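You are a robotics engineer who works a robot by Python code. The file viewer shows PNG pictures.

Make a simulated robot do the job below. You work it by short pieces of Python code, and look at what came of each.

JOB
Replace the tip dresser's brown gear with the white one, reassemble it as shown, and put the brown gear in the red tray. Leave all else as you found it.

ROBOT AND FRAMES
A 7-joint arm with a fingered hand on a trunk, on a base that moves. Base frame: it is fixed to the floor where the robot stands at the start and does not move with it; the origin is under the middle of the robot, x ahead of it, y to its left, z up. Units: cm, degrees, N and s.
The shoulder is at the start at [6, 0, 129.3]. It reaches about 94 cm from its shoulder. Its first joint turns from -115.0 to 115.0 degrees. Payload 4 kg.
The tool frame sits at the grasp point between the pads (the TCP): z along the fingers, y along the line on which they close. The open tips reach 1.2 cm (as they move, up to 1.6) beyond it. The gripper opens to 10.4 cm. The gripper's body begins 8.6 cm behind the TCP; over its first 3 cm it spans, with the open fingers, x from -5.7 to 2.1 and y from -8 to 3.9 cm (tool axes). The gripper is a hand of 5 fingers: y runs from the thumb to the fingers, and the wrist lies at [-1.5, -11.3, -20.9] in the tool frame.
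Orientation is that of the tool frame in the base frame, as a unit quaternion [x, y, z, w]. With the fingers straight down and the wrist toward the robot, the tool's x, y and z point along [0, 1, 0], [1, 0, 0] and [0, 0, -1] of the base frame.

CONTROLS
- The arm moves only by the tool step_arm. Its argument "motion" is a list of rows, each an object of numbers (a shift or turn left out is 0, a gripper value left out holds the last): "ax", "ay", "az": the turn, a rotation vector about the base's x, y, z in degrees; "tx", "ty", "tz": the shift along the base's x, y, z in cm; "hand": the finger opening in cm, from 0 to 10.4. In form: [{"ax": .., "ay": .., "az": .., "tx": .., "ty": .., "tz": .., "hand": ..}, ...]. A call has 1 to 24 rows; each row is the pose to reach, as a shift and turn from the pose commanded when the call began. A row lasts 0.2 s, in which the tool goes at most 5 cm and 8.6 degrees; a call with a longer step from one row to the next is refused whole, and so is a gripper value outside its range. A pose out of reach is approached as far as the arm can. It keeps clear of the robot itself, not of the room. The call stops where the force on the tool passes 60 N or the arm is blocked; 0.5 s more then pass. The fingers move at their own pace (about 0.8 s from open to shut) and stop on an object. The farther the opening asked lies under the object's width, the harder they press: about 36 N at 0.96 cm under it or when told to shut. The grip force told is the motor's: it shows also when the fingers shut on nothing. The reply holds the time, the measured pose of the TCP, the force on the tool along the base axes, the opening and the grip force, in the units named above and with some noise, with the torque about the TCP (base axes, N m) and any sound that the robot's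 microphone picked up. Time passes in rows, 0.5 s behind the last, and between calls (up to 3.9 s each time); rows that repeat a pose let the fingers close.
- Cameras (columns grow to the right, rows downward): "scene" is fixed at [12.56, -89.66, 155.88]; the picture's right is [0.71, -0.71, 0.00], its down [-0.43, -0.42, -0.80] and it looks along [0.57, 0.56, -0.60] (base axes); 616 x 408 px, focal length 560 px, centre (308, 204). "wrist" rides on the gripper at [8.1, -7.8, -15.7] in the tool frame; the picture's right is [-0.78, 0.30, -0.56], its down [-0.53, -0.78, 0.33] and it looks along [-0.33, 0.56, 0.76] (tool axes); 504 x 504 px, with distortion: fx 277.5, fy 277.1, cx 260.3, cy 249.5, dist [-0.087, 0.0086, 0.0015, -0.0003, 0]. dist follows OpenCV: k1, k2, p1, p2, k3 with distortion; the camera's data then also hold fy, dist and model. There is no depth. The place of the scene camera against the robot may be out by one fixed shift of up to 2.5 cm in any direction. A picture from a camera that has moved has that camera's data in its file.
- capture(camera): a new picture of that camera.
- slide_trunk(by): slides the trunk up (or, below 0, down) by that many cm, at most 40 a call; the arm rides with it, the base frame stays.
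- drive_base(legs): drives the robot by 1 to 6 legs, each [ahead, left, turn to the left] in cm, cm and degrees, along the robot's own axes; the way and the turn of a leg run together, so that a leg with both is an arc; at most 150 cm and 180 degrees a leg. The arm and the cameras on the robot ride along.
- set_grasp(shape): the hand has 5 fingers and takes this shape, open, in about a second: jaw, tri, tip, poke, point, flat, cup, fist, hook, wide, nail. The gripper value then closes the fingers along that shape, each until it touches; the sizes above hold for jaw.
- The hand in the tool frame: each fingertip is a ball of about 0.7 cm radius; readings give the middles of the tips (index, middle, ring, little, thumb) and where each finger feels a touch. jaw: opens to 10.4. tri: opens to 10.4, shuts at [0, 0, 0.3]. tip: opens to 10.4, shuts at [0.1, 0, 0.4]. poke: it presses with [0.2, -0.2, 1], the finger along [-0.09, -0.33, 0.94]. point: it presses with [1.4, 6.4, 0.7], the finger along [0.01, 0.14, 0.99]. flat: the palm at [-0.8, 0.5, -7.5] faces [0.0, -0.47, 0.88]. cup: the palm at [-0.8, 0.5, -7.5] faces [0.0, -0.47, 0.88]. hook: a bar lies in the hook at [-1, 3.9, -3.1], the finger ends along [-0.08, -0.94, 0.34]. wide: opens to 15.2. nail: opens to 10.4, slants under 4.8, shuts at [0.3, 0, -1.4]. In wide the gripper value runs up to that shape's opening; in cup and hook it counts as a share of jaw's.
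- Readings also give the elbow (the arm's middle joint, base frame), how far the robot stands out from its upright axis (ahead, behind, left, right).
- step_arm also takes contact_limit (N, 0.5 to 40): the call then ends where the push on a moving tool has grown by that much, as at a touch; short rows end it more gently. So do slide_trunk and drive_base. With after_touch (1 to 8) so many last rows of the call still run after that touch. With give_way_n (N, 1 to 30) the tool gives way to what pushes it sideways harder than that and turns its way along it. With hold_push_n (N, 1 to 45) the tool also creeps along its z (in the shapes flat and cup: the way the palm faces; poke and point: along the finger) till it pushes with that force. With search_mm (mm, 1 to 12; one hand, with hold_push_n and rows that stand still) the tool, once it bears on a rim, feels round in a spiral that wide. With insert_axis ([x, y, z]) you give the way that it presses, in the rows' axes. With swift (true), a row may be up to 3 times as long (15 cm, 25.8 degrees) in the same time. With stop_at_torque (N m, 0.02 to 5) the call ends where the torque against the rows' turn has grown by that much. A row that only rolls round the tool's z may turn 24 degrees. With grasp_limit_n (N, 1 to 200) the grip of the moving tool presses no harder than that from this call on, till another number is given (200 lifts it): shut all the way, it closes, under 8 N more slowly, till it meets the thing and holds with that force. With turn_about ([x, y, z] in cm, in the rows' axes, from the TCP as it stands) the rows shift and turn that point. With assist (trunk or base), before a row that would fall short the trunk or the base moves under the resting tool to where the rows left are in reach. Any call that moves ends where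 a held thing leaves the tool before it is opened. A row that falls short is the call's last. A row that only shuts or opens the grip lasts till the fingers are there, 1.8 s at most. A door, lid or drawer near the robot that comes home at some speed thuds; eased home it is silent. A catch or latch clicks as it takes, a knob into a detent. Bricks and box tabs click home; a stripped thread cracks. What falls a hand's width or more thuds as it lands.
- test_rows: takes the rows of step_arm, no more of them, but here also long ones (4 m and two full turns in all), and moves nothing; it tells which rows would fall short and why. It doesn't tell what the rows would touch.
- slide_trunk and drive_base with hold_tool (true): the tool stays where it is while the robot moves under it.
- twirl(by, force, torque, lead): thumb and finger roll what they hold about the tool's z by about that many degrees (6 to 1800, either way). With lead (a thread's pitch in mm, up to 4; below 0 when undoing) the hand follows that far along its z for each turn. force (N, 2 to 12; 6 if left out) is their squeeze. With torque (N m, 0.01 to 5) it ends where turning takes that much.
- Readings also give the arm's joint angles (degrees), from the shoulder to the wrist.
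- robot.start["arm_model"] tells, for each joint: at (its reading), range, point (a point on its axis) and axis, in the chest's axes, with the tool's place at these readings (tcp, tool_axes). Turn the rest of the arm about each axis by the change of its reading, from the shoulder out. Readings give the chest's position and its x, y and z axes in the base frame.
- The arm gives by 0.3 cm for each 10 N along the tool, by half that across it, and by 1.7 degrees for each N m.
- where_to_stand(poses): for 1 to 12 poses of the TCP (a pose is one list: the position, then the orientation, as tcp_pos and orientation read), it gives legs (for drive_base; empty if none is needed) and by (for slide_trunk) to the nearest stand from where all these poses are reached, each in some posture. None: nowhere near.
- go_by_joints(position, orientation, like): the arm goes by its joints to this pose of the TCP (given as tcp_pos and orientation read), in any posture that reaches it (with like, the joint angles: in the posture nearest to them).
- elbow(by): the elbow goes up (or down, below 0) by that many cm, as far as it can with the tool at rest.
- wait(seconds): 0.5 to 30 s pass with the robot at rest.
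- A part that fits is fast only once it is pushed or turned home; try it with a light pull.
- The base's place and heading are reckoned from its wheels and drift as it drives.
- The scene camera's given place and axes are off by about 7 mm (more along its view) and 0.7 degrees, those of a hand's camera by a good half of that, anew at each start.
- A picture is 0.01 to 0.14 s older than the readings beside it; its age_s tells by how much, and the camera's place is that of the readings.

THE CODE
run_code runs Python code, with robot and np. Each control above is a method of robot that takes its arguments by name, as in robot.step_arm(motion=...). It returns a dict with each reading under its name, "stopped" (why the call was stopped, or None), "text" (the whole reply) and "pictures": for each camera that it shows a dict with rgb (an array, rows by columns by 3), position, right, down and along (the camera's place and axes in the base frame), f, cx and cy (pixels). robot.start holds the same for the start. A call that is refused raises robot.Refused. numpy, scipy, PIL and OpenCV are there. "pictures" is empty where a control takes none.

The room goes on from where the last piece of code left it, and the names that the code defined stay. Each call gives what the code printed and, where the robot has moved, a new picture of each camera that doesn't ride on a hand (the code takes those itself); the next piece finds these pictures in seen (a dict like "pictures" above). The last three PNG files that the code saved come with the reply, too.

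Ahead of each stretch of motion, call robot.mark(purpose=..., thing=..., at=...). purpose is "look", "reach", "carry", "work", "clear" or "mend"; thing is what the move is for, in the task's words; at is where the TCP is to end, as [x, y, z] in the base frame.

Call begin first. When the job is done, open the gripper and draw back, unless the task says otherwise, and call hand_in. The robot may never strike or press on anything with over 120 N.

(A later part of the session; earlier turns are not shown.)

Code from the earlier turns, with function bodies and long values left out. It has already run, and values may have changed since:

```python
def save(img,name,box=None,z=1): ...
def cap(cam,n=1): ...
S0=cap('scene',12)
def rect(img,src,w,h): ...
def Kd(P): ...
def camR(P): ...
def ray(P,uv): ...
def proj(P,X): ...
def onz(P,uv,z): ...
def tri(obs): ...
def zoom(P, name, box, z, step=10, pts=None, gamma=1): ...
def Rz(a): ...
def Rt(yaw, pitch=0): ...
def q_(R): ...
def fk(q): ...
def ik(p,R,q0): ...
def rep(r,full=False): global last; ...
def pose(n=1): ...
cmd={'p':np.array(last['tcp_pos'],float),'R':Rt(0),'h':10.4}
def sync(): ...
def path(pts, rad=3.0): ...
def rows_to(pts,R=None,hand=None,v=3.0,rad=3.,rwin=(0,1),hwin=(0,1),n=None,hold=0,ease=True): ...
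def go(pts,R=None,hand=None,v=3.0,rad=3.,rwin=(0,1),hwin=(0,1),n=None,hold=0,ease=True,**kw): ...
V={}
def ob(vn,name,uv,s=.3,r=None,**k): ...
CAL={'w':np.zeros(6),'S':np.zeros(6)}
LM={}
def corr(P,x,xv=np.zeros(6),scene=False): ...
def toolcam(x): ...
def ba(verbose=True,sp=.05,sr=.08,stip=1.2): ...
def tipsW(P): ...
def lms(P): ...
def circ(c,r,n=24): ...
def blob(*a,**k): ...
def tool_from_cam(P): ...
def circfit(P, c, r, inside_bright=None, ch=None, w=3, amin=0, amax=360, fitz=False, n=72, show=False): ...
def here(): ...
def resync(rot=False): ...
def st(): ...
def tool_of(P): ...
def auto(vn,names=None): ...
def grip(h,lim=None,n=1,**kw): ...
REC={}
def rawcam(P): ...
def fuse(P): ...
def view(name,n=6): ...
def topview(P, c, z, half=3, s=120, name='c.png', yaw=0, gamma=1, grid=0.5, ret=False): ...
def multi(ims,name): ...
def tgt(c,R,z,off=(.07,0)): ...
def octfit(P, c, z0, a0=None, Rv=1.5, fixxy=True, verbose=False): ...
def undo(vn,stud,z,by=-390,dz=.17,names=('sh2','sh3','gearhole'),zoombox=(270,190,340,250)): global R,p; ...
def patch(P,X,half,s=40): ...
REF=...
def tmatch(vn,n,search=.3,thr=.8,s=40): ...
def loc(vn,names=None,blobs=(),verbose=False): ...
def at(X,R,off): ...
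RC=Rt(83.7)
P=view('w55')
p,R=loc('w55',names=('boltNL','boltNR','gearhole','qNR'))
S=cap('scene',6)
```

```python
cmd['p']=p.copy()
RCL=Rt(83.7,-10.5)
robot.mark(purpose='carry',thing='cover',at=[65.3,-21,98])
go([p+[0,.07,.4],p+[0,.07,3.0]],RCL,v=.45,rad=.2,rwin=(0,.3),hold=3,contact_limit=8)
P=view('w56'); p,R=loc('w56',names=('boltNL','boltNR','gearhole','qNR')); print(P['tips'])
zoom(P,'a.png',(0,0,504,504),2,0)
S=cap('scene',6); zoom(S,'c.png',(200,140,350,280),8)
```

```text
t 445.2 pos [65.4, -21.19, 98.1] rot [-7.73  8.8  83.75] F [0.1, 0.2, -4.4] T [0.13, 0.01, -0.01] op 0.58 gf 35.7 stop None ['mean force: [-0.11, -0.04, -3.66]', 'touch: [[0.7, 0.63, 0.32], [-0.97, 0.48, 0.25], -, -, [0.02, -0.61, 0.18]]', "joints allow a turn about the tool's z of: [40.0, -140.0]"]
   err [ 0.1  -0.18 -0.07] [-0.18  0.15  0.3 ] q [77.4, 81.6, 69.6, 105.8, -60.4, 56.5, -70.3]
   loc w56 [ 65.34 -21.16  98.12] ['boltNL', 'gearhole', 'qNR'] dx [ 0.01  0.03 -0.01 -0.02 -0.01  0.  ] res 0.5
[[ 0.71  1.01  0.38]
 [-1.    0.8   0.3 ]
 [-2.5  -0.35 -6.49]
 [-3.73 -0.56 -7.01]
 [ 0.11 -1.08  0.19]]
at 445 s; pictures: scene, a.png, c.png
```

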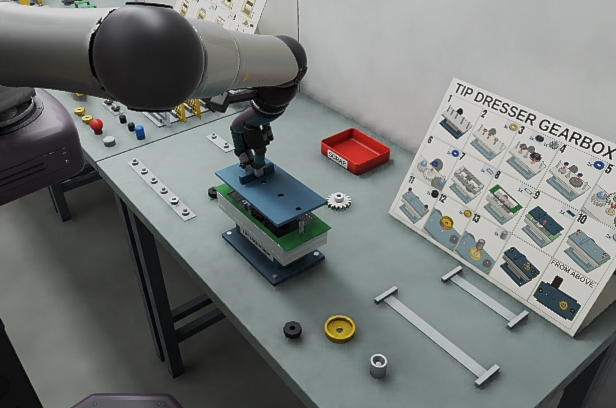

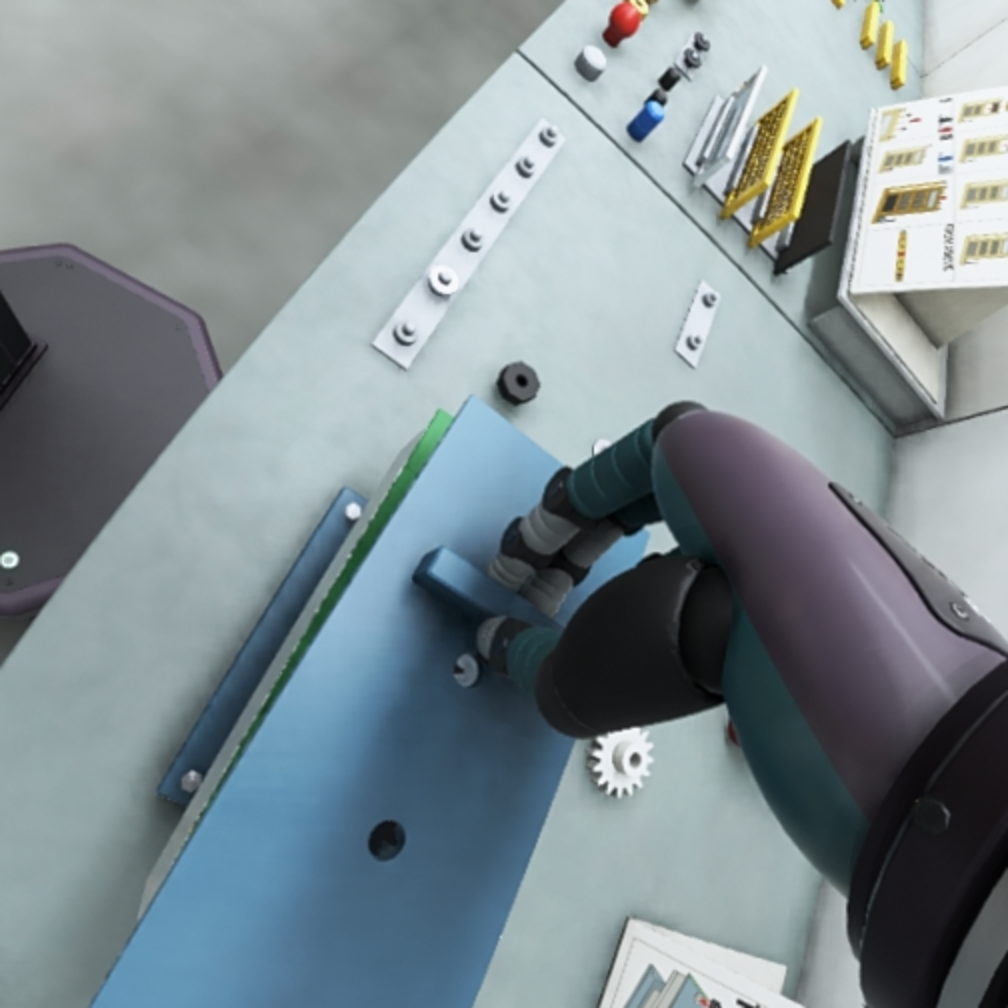

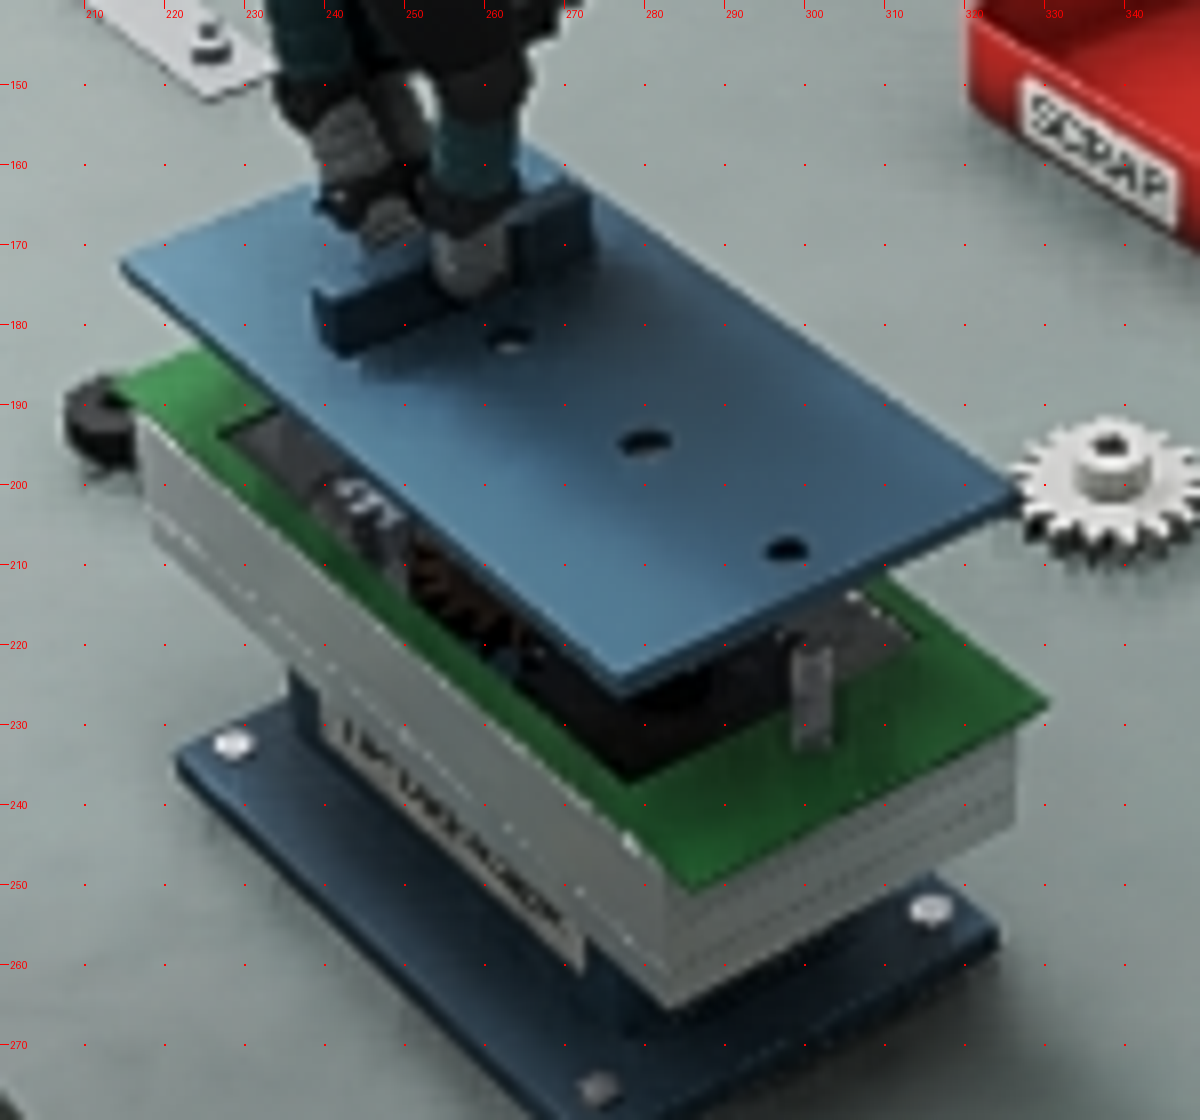

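```python
cmd['p']=p.copy()
RCL=Rt(83.7,-8.8)
robot.mark(purpose='carry',thing='cover',at=[72.9,15.2,83.9])
rows,_,_=rows_to([p+[0,0,.8],[72.9,15.2,99],[72.9,15.2,85.6]],RCL,v=3.0,rad=2.5)
print(len(rows),robot.test_rows(motion=rows)['text'])
go([p+[0,0,.8],[72.9,15.2,99],[72.9,15.2,85.6]],RCL,v=3.0,rad=2.5,rwin=(0,.3))
P=view('w57')
zoom(P,'a.png',(0,0,504,504),2,0,pts=lms(P))
S=cap('scene',6); zoom(S,'c.png',(120,100,280,230),7)
```

```text
23 every row is in reach
fingertips at the last pose, as now bent (base frame): [[72.2, 16.2, 85.1], [73.9, 15.9, 85.2], [75.4, 15.6, 92.1], [76.6, 15.3, 92.6], [72.6, 14.1, 85.6]]
t 451.1 pos [72.78, 15.28, 85.61] rot [-6.75  7.28 83.95] F [0.6, -0.6, -3.8] T [0.12, 0.0, 0.01] op 0.47 gf 36.1 stop None ['touch: [[0.94, 0.5, 0.46], [-0.91, 0.59, 0.37], -, -, [0.01, -0.7, 0.22]]', "joints allow a turn about the tool's z of: [0.0, -140.0]"]
   err [-0.12  0.08  0.01] [-0.28 -0.09  0.45] q [18.9, 92.7, 57.9, 86.3, -77.1, 31.4, -25.8]
at 451 s; pictures: scene, a.png, c.png
```

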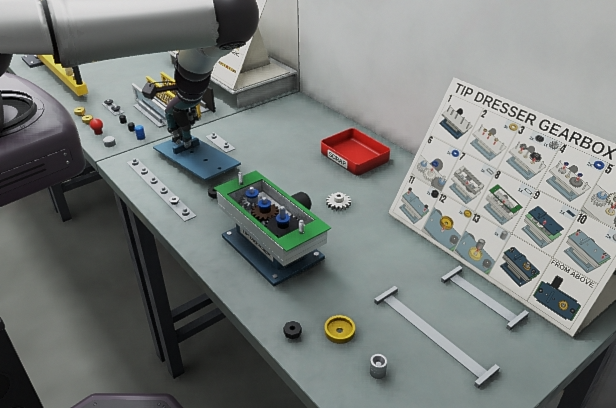

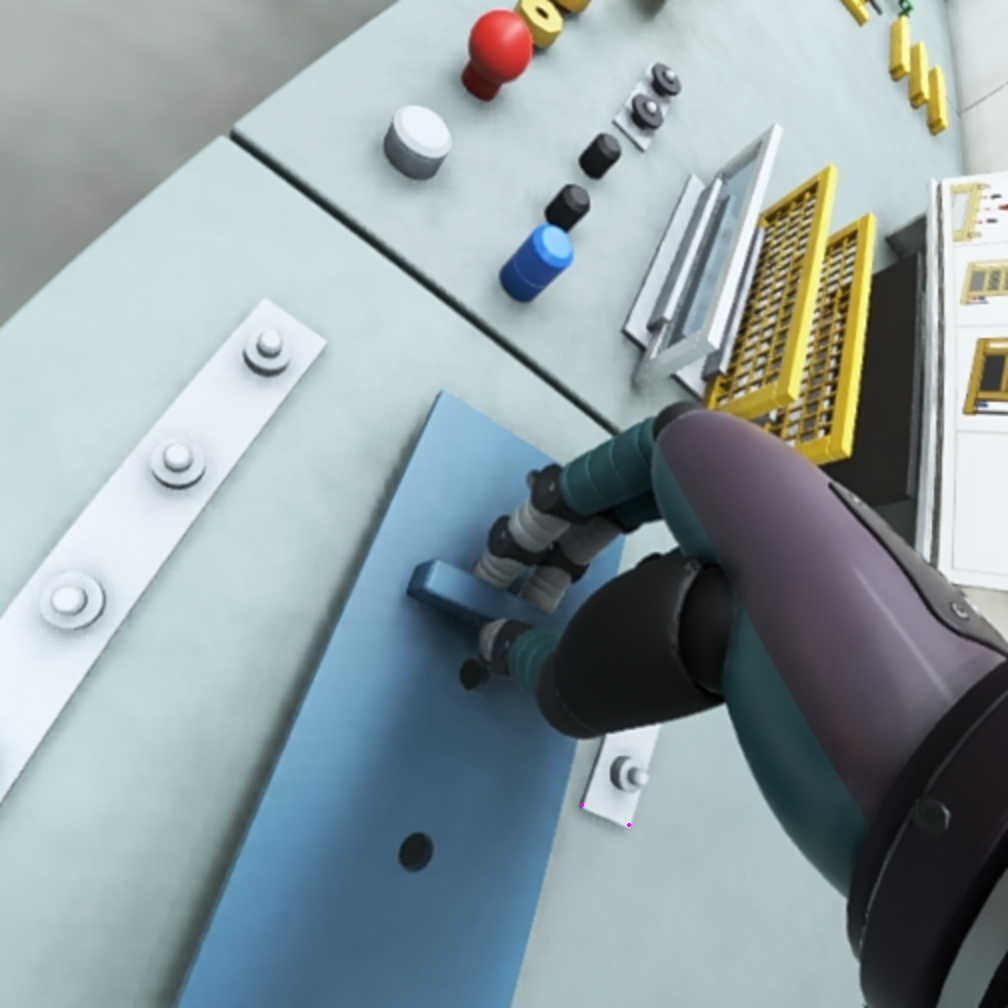

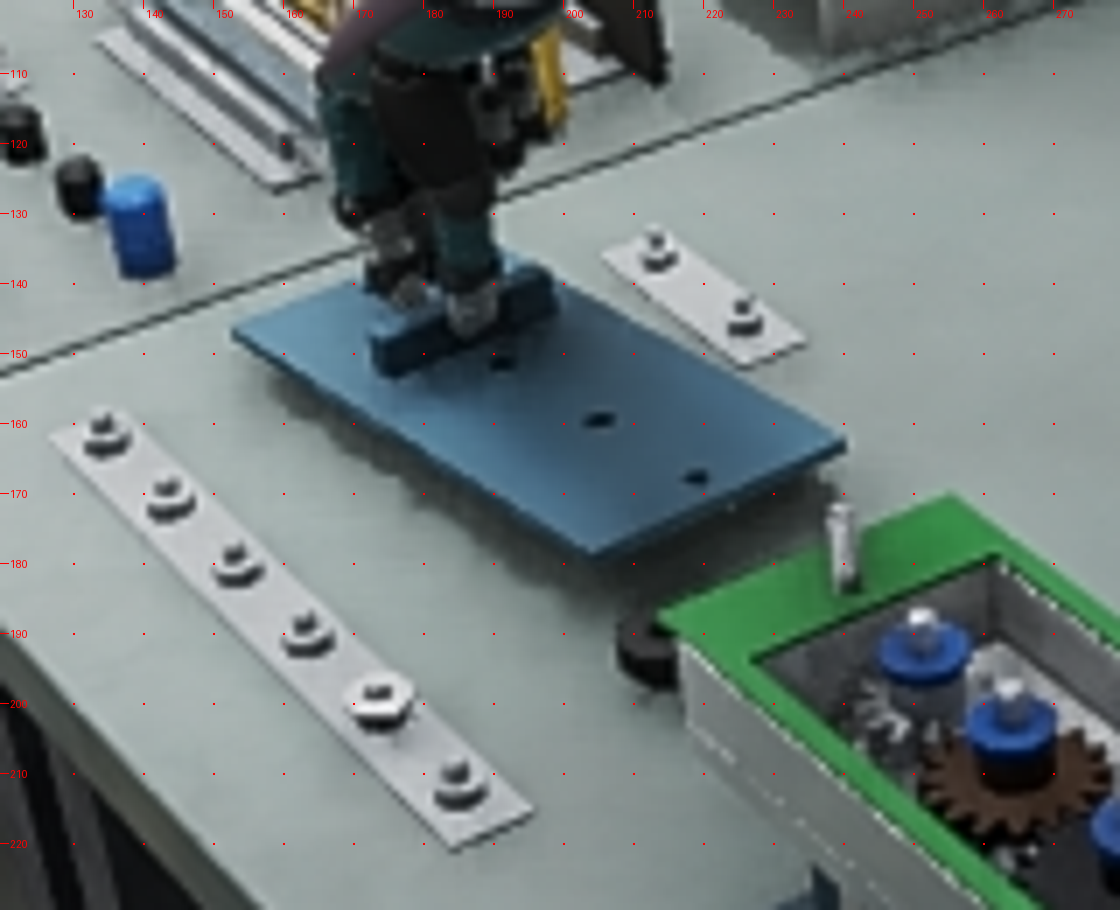

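```python
go([72.9,15.2,83.2],Rt(83.7,-6),v=.3,ease=False,contact_limit=3.5)
sync_R=pose()[1]
P=view('w58')
zoom(P,'a.png',(0,0,504,504),2,0,pts=lms(P))
S=cap('scene',6); zoom(S,'c.png',(120,100,280,230),7)
```

```text
t 453.1 pos [72.86, 15.11, 84.13] rot [-5.33  6.04 83.9 ] F [0.4, 0.7, -3.7] T [0.13, 0.06, 0.04] op 0.61 gf 36.5 stop stopped in row 7: the force on the tool changed by as much as was asked; the commanded pose now lies on the row's line, as far along as the tool got ['touch: [[0.73, 0.54, 0.46], [-0.68, 0.5, 0.46], -, -, [0.08, -0.77, 0.2]]', "joints allow a turn about the tool's z of: [0.0, -140.0]", "stopped in row 7: the force on the tool changed by as much as was asked; the commanded pose now lies on the row's line, as far along as the tool got"]
   err [-0.04 -0.09  0.93] [-1.33  0.22  0.32] q [19.7, 95.0, 57.5, 85.1, -76.6, 29.6, -28.6]
at 453 s; pictures: scene, a.png, c.png
```

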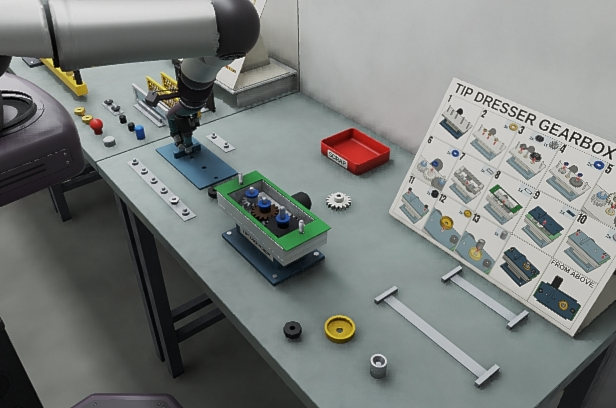

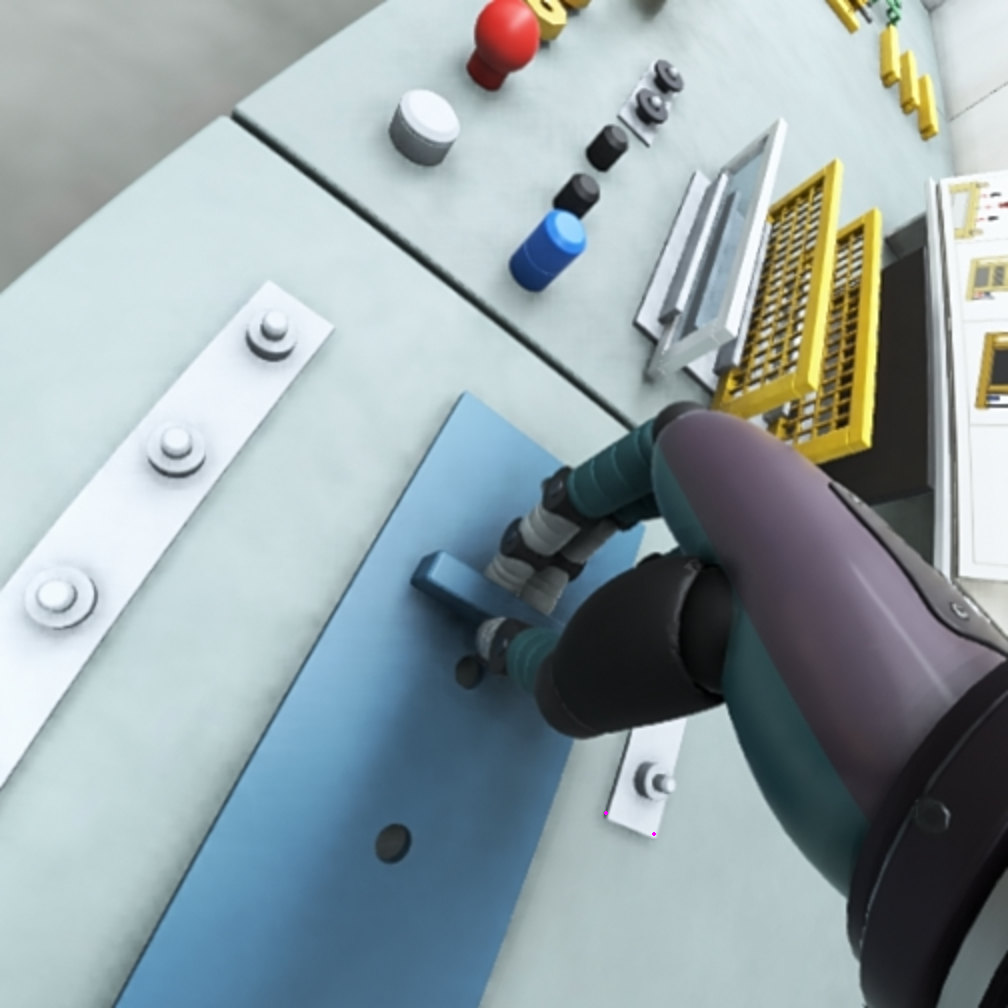

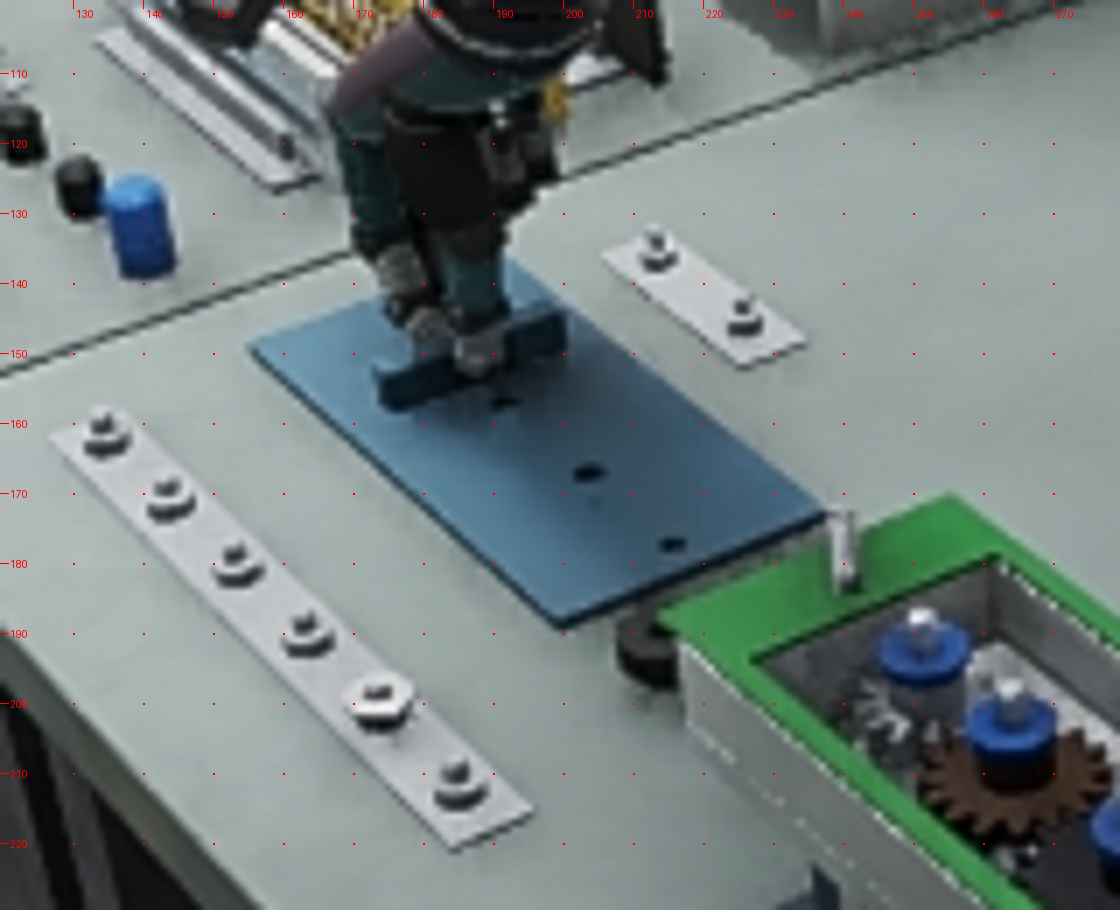

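```python
cmd['R']=Rt(83.7,-7.2); cmd['p']=np.array([72.9,15.15,84.13])
go([72.9,15.15,83.72],Rt(83.7,-1),n=5,ease=False,hold=3)
P=view('w59')
zoom(P,'a.png',(0,0,504,504),2,0,pts=lms(P))
```

```text
t 454.7 pos [72.85, 15.15, 84.1] rot [-0.71  0.89 84.15] F [0.7, -0.5, 4.1] T [-0.02, 0.02, 0.05] op 0.59 gf 35.8 stop None ['mean force: [0.56, -1.89, 4.53]', 'touch: [[0.72, 0.57, 0.46], [-0.79, 0.46, 0.35], -, -, [0.11, -0.55, 0.2]]', "joints allow a turn about the tool's z of: [0.0, -140.0]"]
   err [-0.05  0.    0.38] [-0.03  0.07  0.45] q [24.6, 99.0, 60.0, 85.8, -74.3, 27.2, -36.3]
at 455 s; pictures: scene, a.png
```

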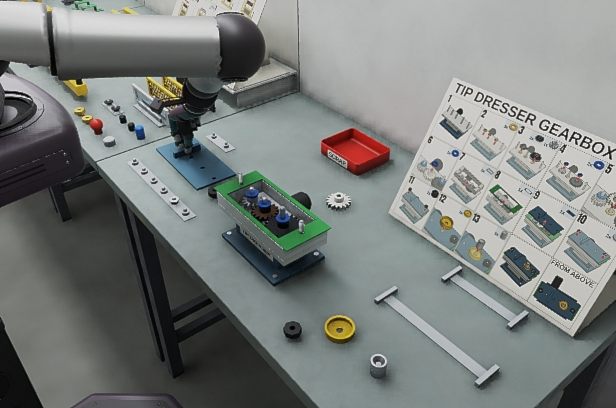

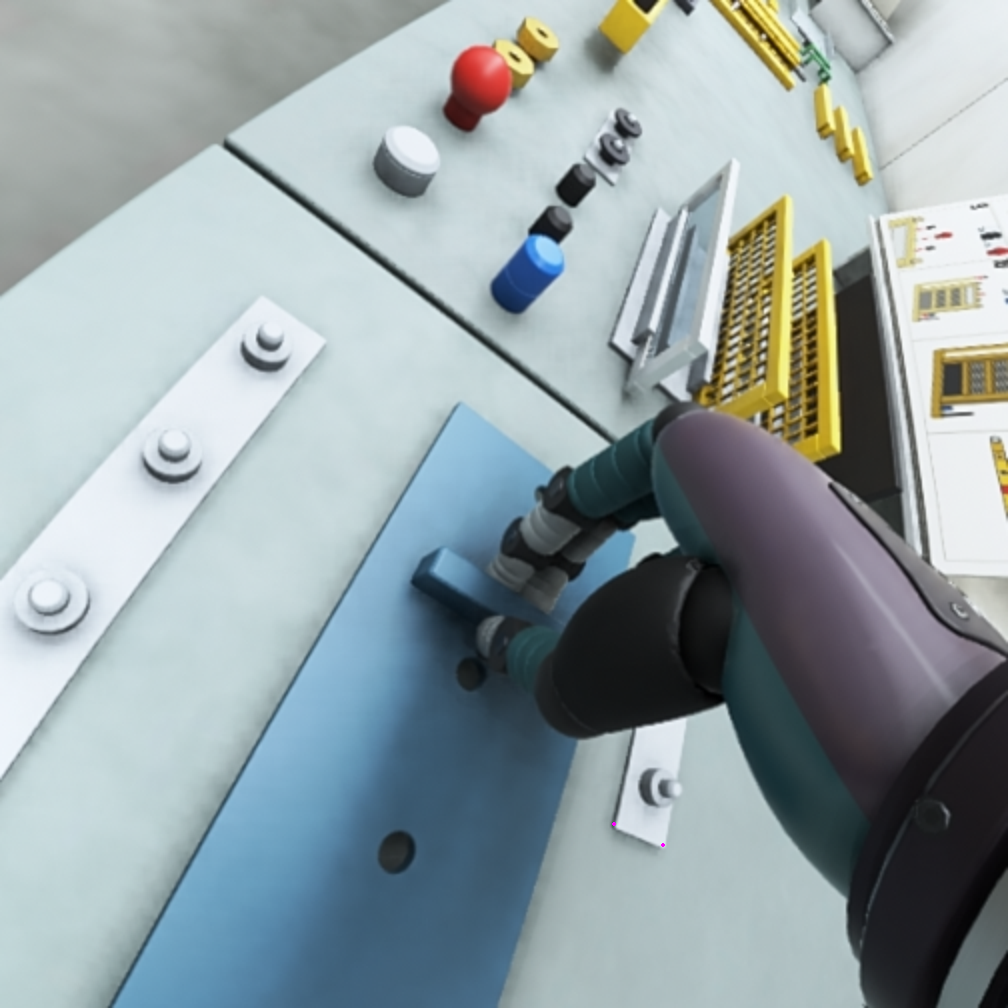

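```python
REC['cover_park']=(np.array([72.85,15.15,84.05]),Rt(84))
robot.mark(purpose='clear',thing='cover',at=[72,10,99])
rep(robot.step_arm(motion=[dict(tz=.25,hand=2.3)]*2)); cmd['p']=np.array([72.88,15.15,83.99])
P=view('w60')
go([[72.88,15.15,94],[70.5,5,100]],Rt(55),v=3.6,rad=4,rwin=(.2,1))
P=view('w61')
zoom(P,'a.png',(0,0,504,504),2,0,pts=lms(P))
S1=cap('scene',8); zoom(S1,'c.png',(205,160,340,270),10,pts=proj(S0,[LM['sh1'],LM['sh2'],LM['sh3']]),gamma=.75)
```

```text
t 455.8 pos [72.79, 15.22, 84.01] rot [-0.71  1.06 83.92] F [0.1, -0.3, 0.0] T [-0.02, 0.02, 0.01] op 2.52 gf 0.0 stop None ["joints allow a turn about the tool's z of: [0.0, -140.0]"]
t 458.0 pos [70.44, 4.91, 100.27] rot [ 0.08 -0.42 55.2 ] F [-0.8, 0.1, -1.3] T [0.02, 0.01, 0.02] op 2.52 gf 0.1 stop None ["joints allow a turn about the tool's z of: [0.0, 0.0]"]
   err [-0.06 -0.09  0.27] [ 0.26 -0.32  0.2 ] q [39.5, 63.5, 55.3, 116.9, -102.1, 13.2, 31.5]
at 458 s; pictures: scene, a.png, c.png
```

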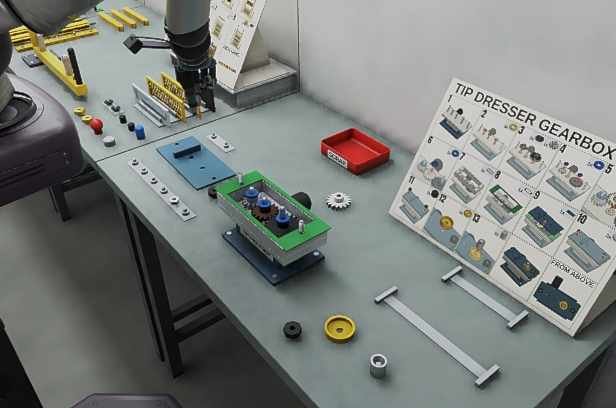

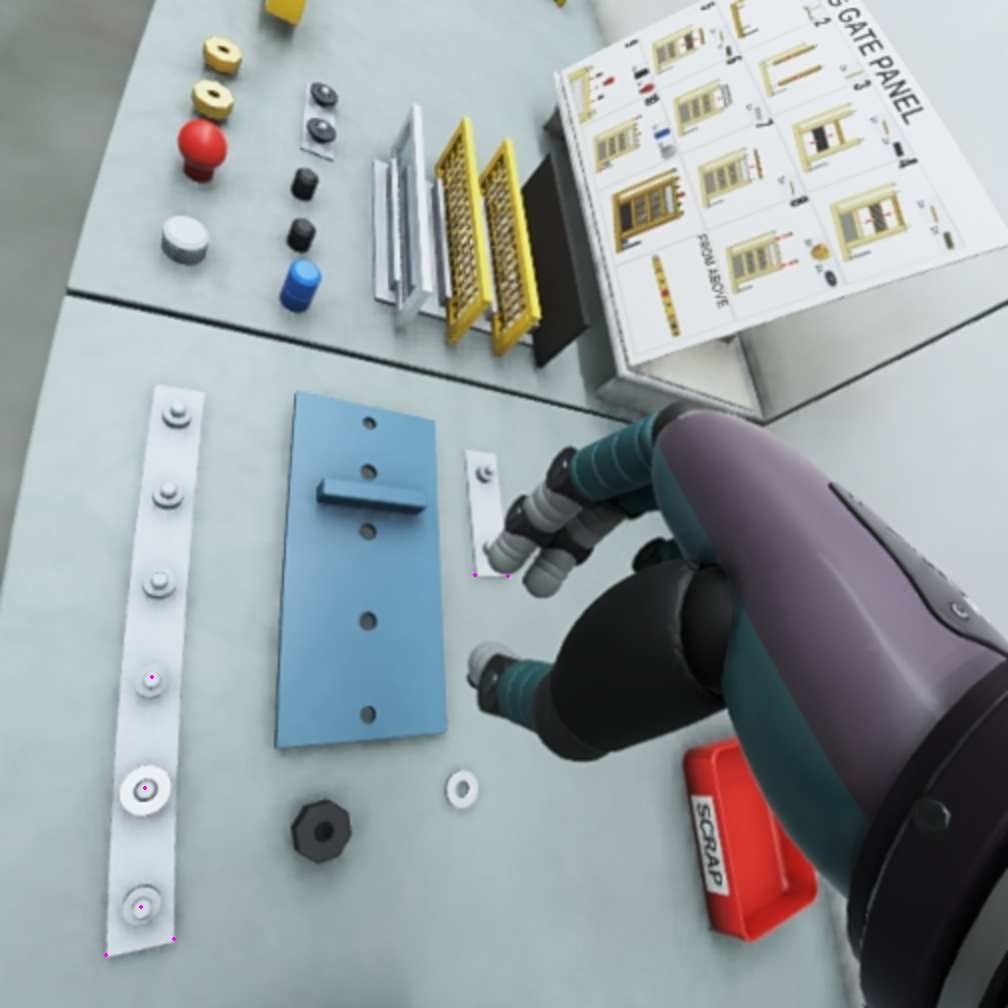

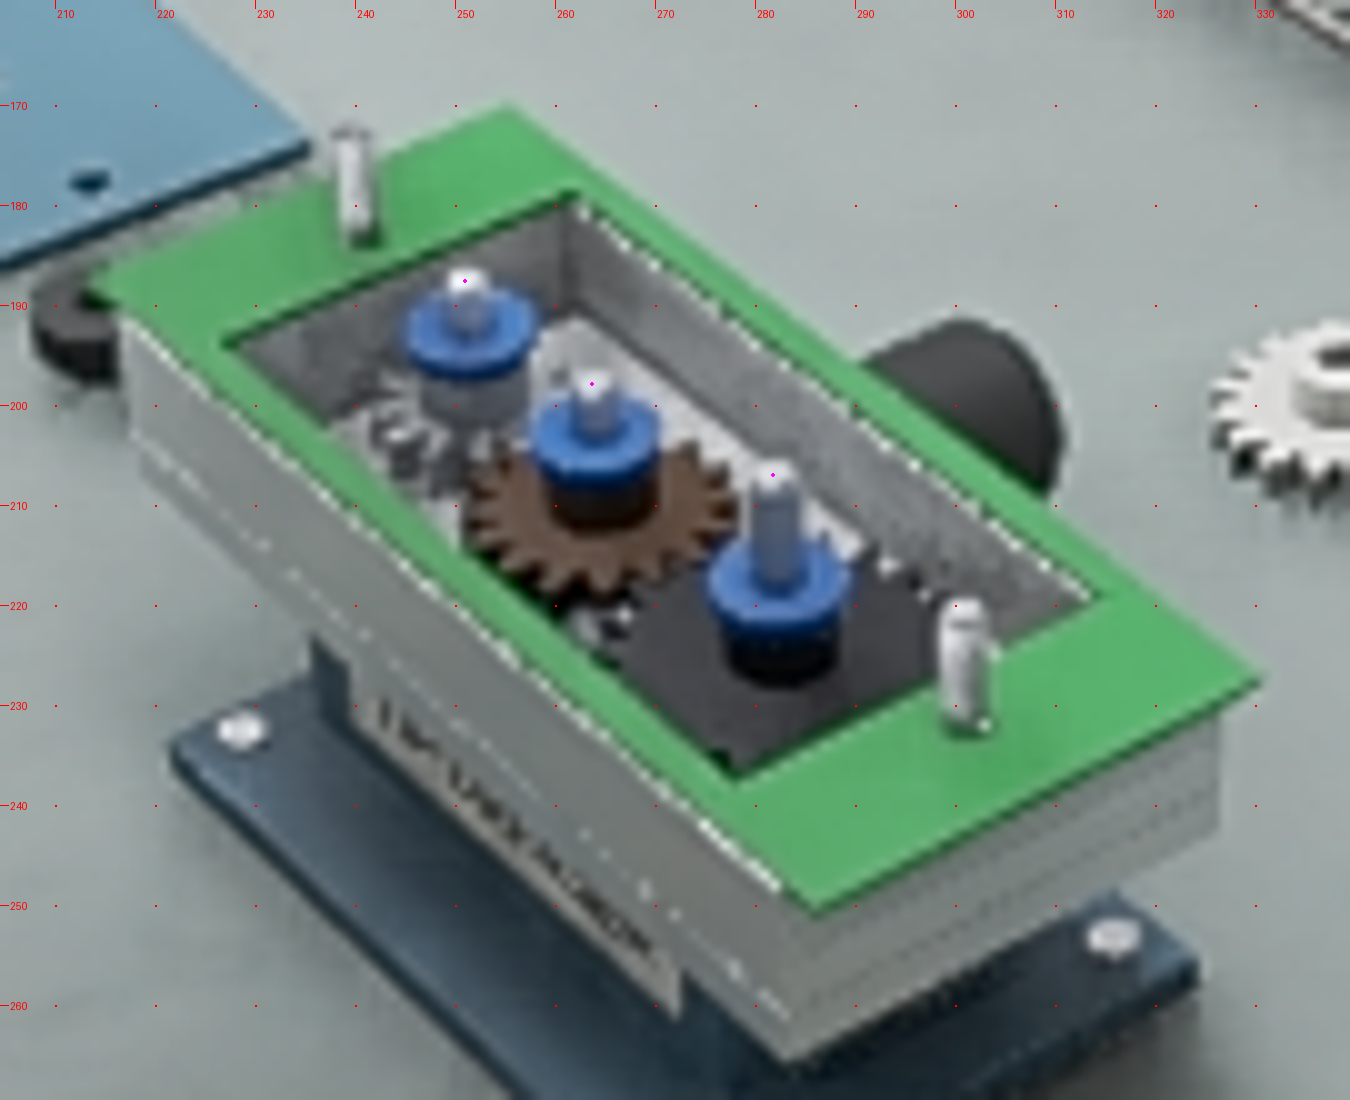

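```python
loc('w61')
robot.mark(purpose='reach',thing='blue spacer',at=[65.1,-23.3,92.2])
rep(robot.set_grasp(shape='tip'))
R6=Rt(-6.3)
rows,_,_=rows_to([[65.1,-23.35,100],[65.1,-23.35,96.0]],R6,hand=3.4,v=3.4,rwin=(0,.85))
print(len(rows),robot.test_rows(motion=rows)['text'])
go([[65.1,-23.35,100],[65.1,-23.35,96.0]],R6,hand=3.4,v=3.4,rwin=(0,.85),hold=1)
for k in ('covFR','covFL','covNL','sh1','sh2'): REF.pop(k,None)
P=view('w62'); p,R=loc('w62',blobs=('sh1','sh2','studL','gearhole'))
zoom(P,'a.png',(0,0,504,504),2.5,0,pts=lms(P))
zoom(P,'b.png',(170,230,320,380),8,10,pts=np.r_[proj(toolcam(CAL['w']),P['tips']),lms(P)],gamma=.7)
```

```text
loc w61 [ 70.48   5.06 100.27] ['stripNR', 'stripFR', 'qNR'] dx [-0.01  0.06 -0.01 -0.05 -0.02 -0.02] res 0.6
t 458.9 pos [70.42, 4.92, 100.27] rot [ 0.17 -0.17 55.2 ] F [-0.3, 0.3, 0.4] T [0.02, 0.02, 0.01] op 9.84 gf 0.1 stop None []
13 every row is in reach
fingertips at the last pose, as now bent (base frame): [[70.8, -23.8, 95.8], [64.6, -24.1, 100.4], [64.0, -25.7, 101.5], [63.9, -26.9, 102.1], [59.3, -22.7, 95.8]]
t 462.7 pos [65.09, -23.26, 96.03] rot [ 0.   -0.16 -6.24] F [0.0, 0.1, -0.7] T [-0.01, -0.01, 0.0] op 3.33 gf 0.0 stop None ["joints allow a turn about the tool's z of: [110.0, -320.0]"]
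   err [-0.01  0.09  0.03] [-0.01 -0.16  0.06] q [88.3, 81.8, 60.2, 128.4, -143.9, 42.4, 73.7]
   loc w62 [ 65.11 -23.29  95.96] ['boltNL', 'gearhole', 'sh1', 'studL'] dx [-0.01  0.03 -0.03  0.01  0.02  0.01] res 1.1
at 463 s; pictures: scene, a.png, b.png
```

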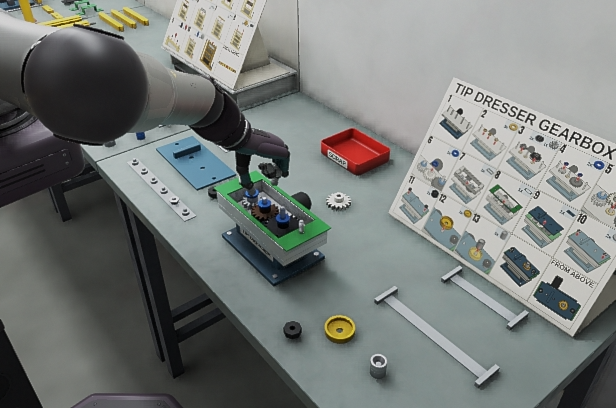

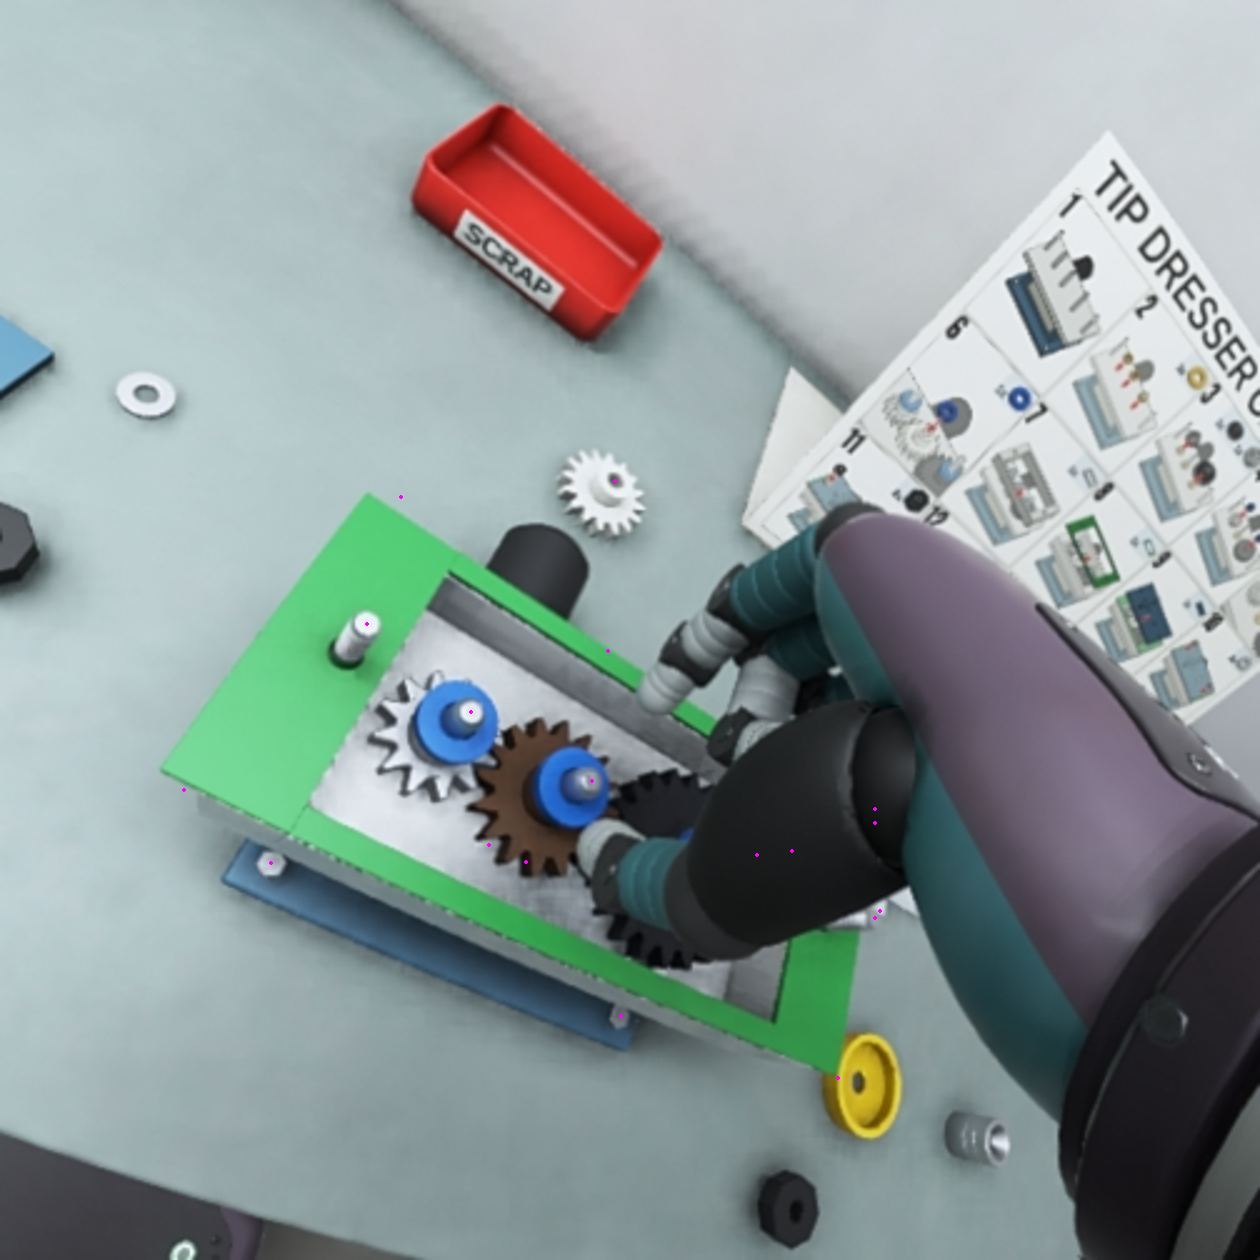

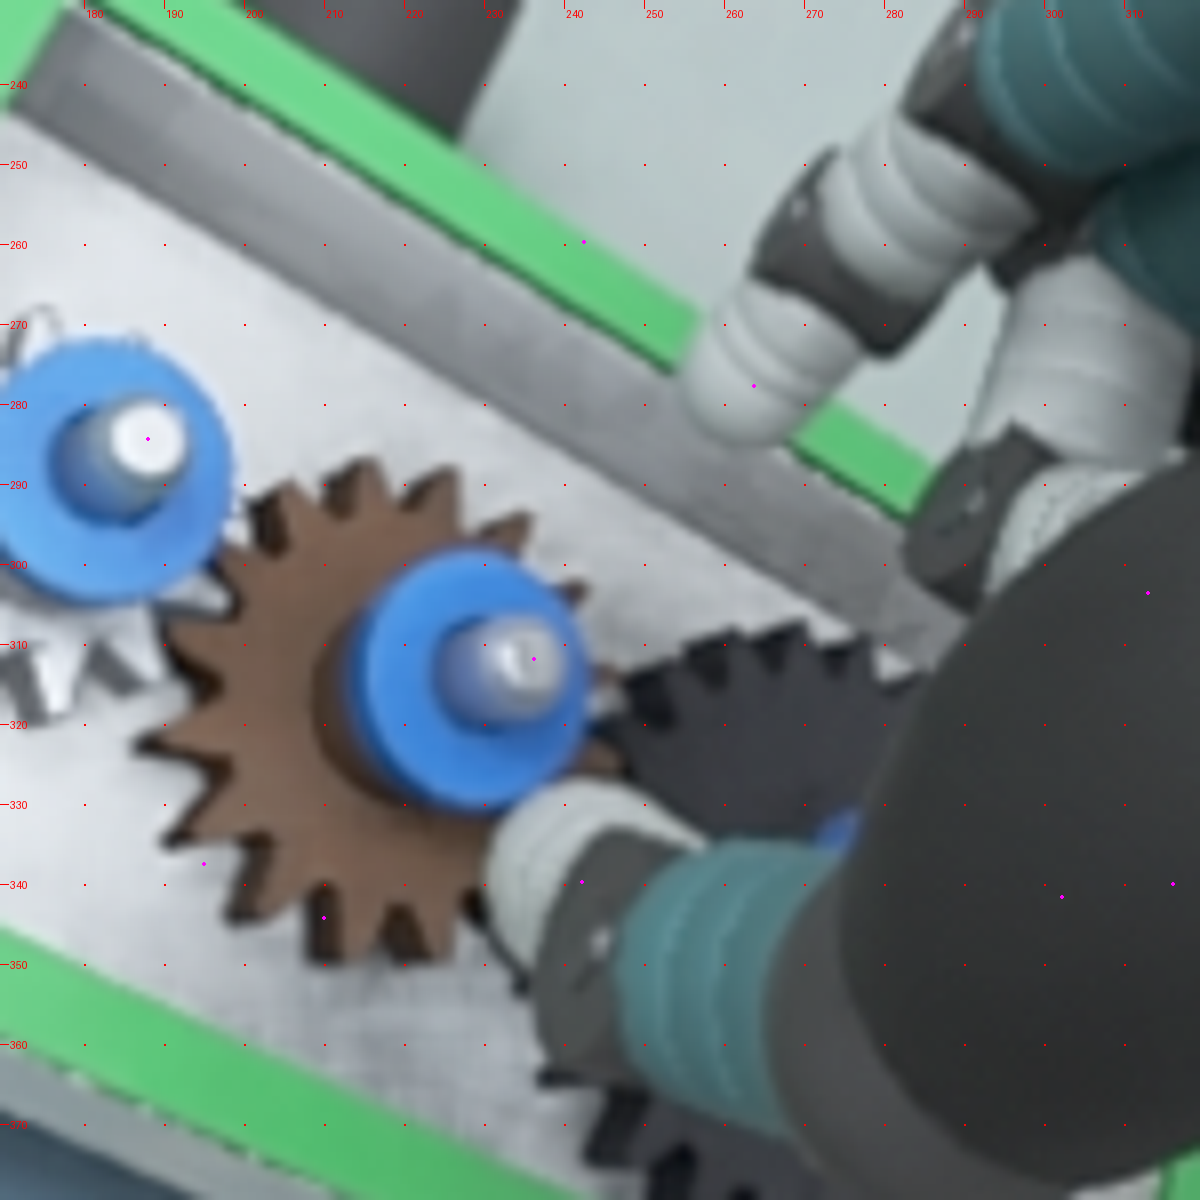

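```python
def scene(n=6):
    S=cap('scene',n); S['nom']=S0['nom']; S.update(corr(S,CAL['S'],scene=True)); return S
S1=scene(8); P=V['w62']; print(LM['sh2'],LM['sh1'],LM['sh3'])
for z in (91.8,92.0,92.2):
    print('spacer',circfit(P,[*LM['sh2'][:2],z],1.2,True,ch=[-1,0,1],w=2,amin=-150,amax=10), circfit(P,[*LM['sh1'][:2],z],1.2,True,ch=[-1,0,1],w=2,amin=-60,amax=200))
print('S spacer',[onz(S1,(264,202.6),z) for z in (91.8,92,92.2)])
print('S gear',[onz(S1,(264.2,209.6),z) for z in (90,90.3,90.6)])
print('window',[onz(S1,uv,92.2) for uv in [(226.3,194),(262,178.3),(315.3,219),(277.8,237.6)]])
ims=[topview(P,LM['sh2'],z,6.5,50,yaw=-6.3,gamma=.7,ret=True) for z in (90.3,)]+[topview(S1|{'rgb':S1['rgb']},LM['sh2'],90.3,6.5,50,yaw=-6.3,gamma=.6,ret=True)]
multi(ims,'a.png')
multi([topview(V[v],LM['gearhole'],83.1,3.2,70,yaw=-6.3,gamma=1.5,ret=True) for v in ('w8','w53','w55')],'b.png')
```

```text
[ 65.11 -23.3   93.1 ] [ 65.57 -19.06  93.1 ] [ 64.48 -29.03  94.4 ]
spacer (array([ 65.19, -23.44,  91.8 ]), 1.243, 0.009, 72) (array([ 65.63, -19.13,  91.8 ]), 1.264, 0.008, 72)
spacer (array([ 65.12, -23.35,  92.  ]), 1.23, 0.008, 72) (array([ 65.55, -19.08,  92.  ]), 1.252, 0.007, 72)
spacer (array([ 65.05, -23.26,  92.2 ]), 1.218, 0.008, 72) (array([ 65.48, -19.03,  92.2 ]), 1.24, 0.007, 72)
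S spacer [array([ 65.29, -23.06,  91.8 ]), array([ 65.12, -23.27,  92.  ]), array([ 64.95, -23.48,  92.2 ])]
S gear [array([ 65.38, -22.87,  90.  ]), array([ 65.13, -23.18,  90.3 ]), array([ 64.89, -23.49,  90.6 ])]
window [array([ 61.67, -16.35,  92.2 ]), array([ 69.93, -17.12,  92.2 ]), array([ 68.23, -33.68,  92.2 ]), array([ 60.05, -32.77,  92.2 ])]
at 463 s; pictures: a.png, b.png
```

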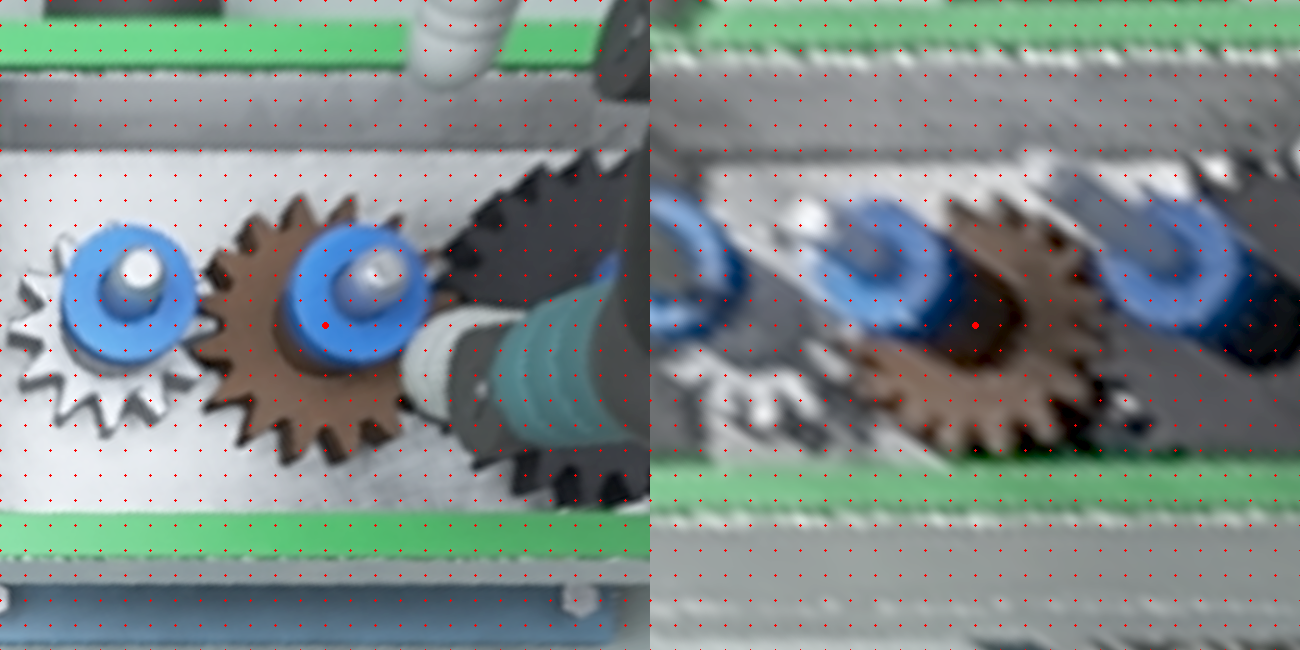

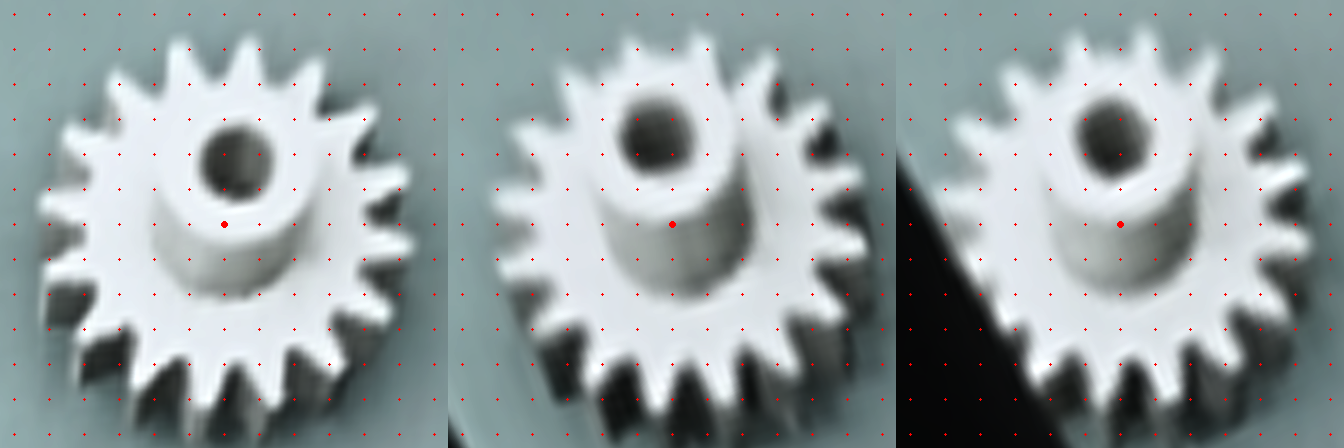

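```python
cmd['p']=p.copy(); cmd['R']=R6
TO=(.06,-.02,.33)
go(at([65.11,-23.33,91.8],R6,TO),v=1.0,contact_limit=3)
P=view('w63'); p,R=loc('w63',blobs=('sh1','studL','gearhole'))
c=circfit(P,[*LM['sh2'][:2],92.02],1.22,True,ch=[-1,0,1],w=2,amin=-150,amax=10);print(c,R.T@(c[0]-p),P['tips'][[0,4]])
zoom(P,'b.png',(190,240,320,370),9,10,pts=np.r_[proj(toolcam(CAL['w']),P['tips']),lms(P)],gamma=.7)
S=scene(); zoom(S,'c.png',(225,160,305,235),12,gamma=.75)
```

```text
t 465.1 pos [65.0, -23.38, 92.25] rot [ 0.   -0.16 -6.24] F [0.7, 0.1, 0.4] T [-0.03, 0.01, -0.02] op 3.33 gf 0.0 stop None ["joints allow a turn about the tool's z of: [70.0, -320.0]"]
   err [-0.12  0.01  0.12] [-0.01 -0.16  0.06] q [88.2, 88.1, 56.3, 125.3, -150.7, 42.7, 73.9]
   loc w63 [ 65.03 -23.44  92.24] ['boltNL', 'gearhole', 'sh1', 'studL'] dx [ 0.04 -0.04 -0.03  0.03  0.03  0.02] res 1.2
(array([ 65.11, -23.35,  92.02]), 1.255, 0.008, 68) [0.1  0.06 0.22] [[-0.01  2.35  0.35]
 [ 0.01 -2.5   0.29]]
at 465 s; pictures: scene, b.png, c.png
```

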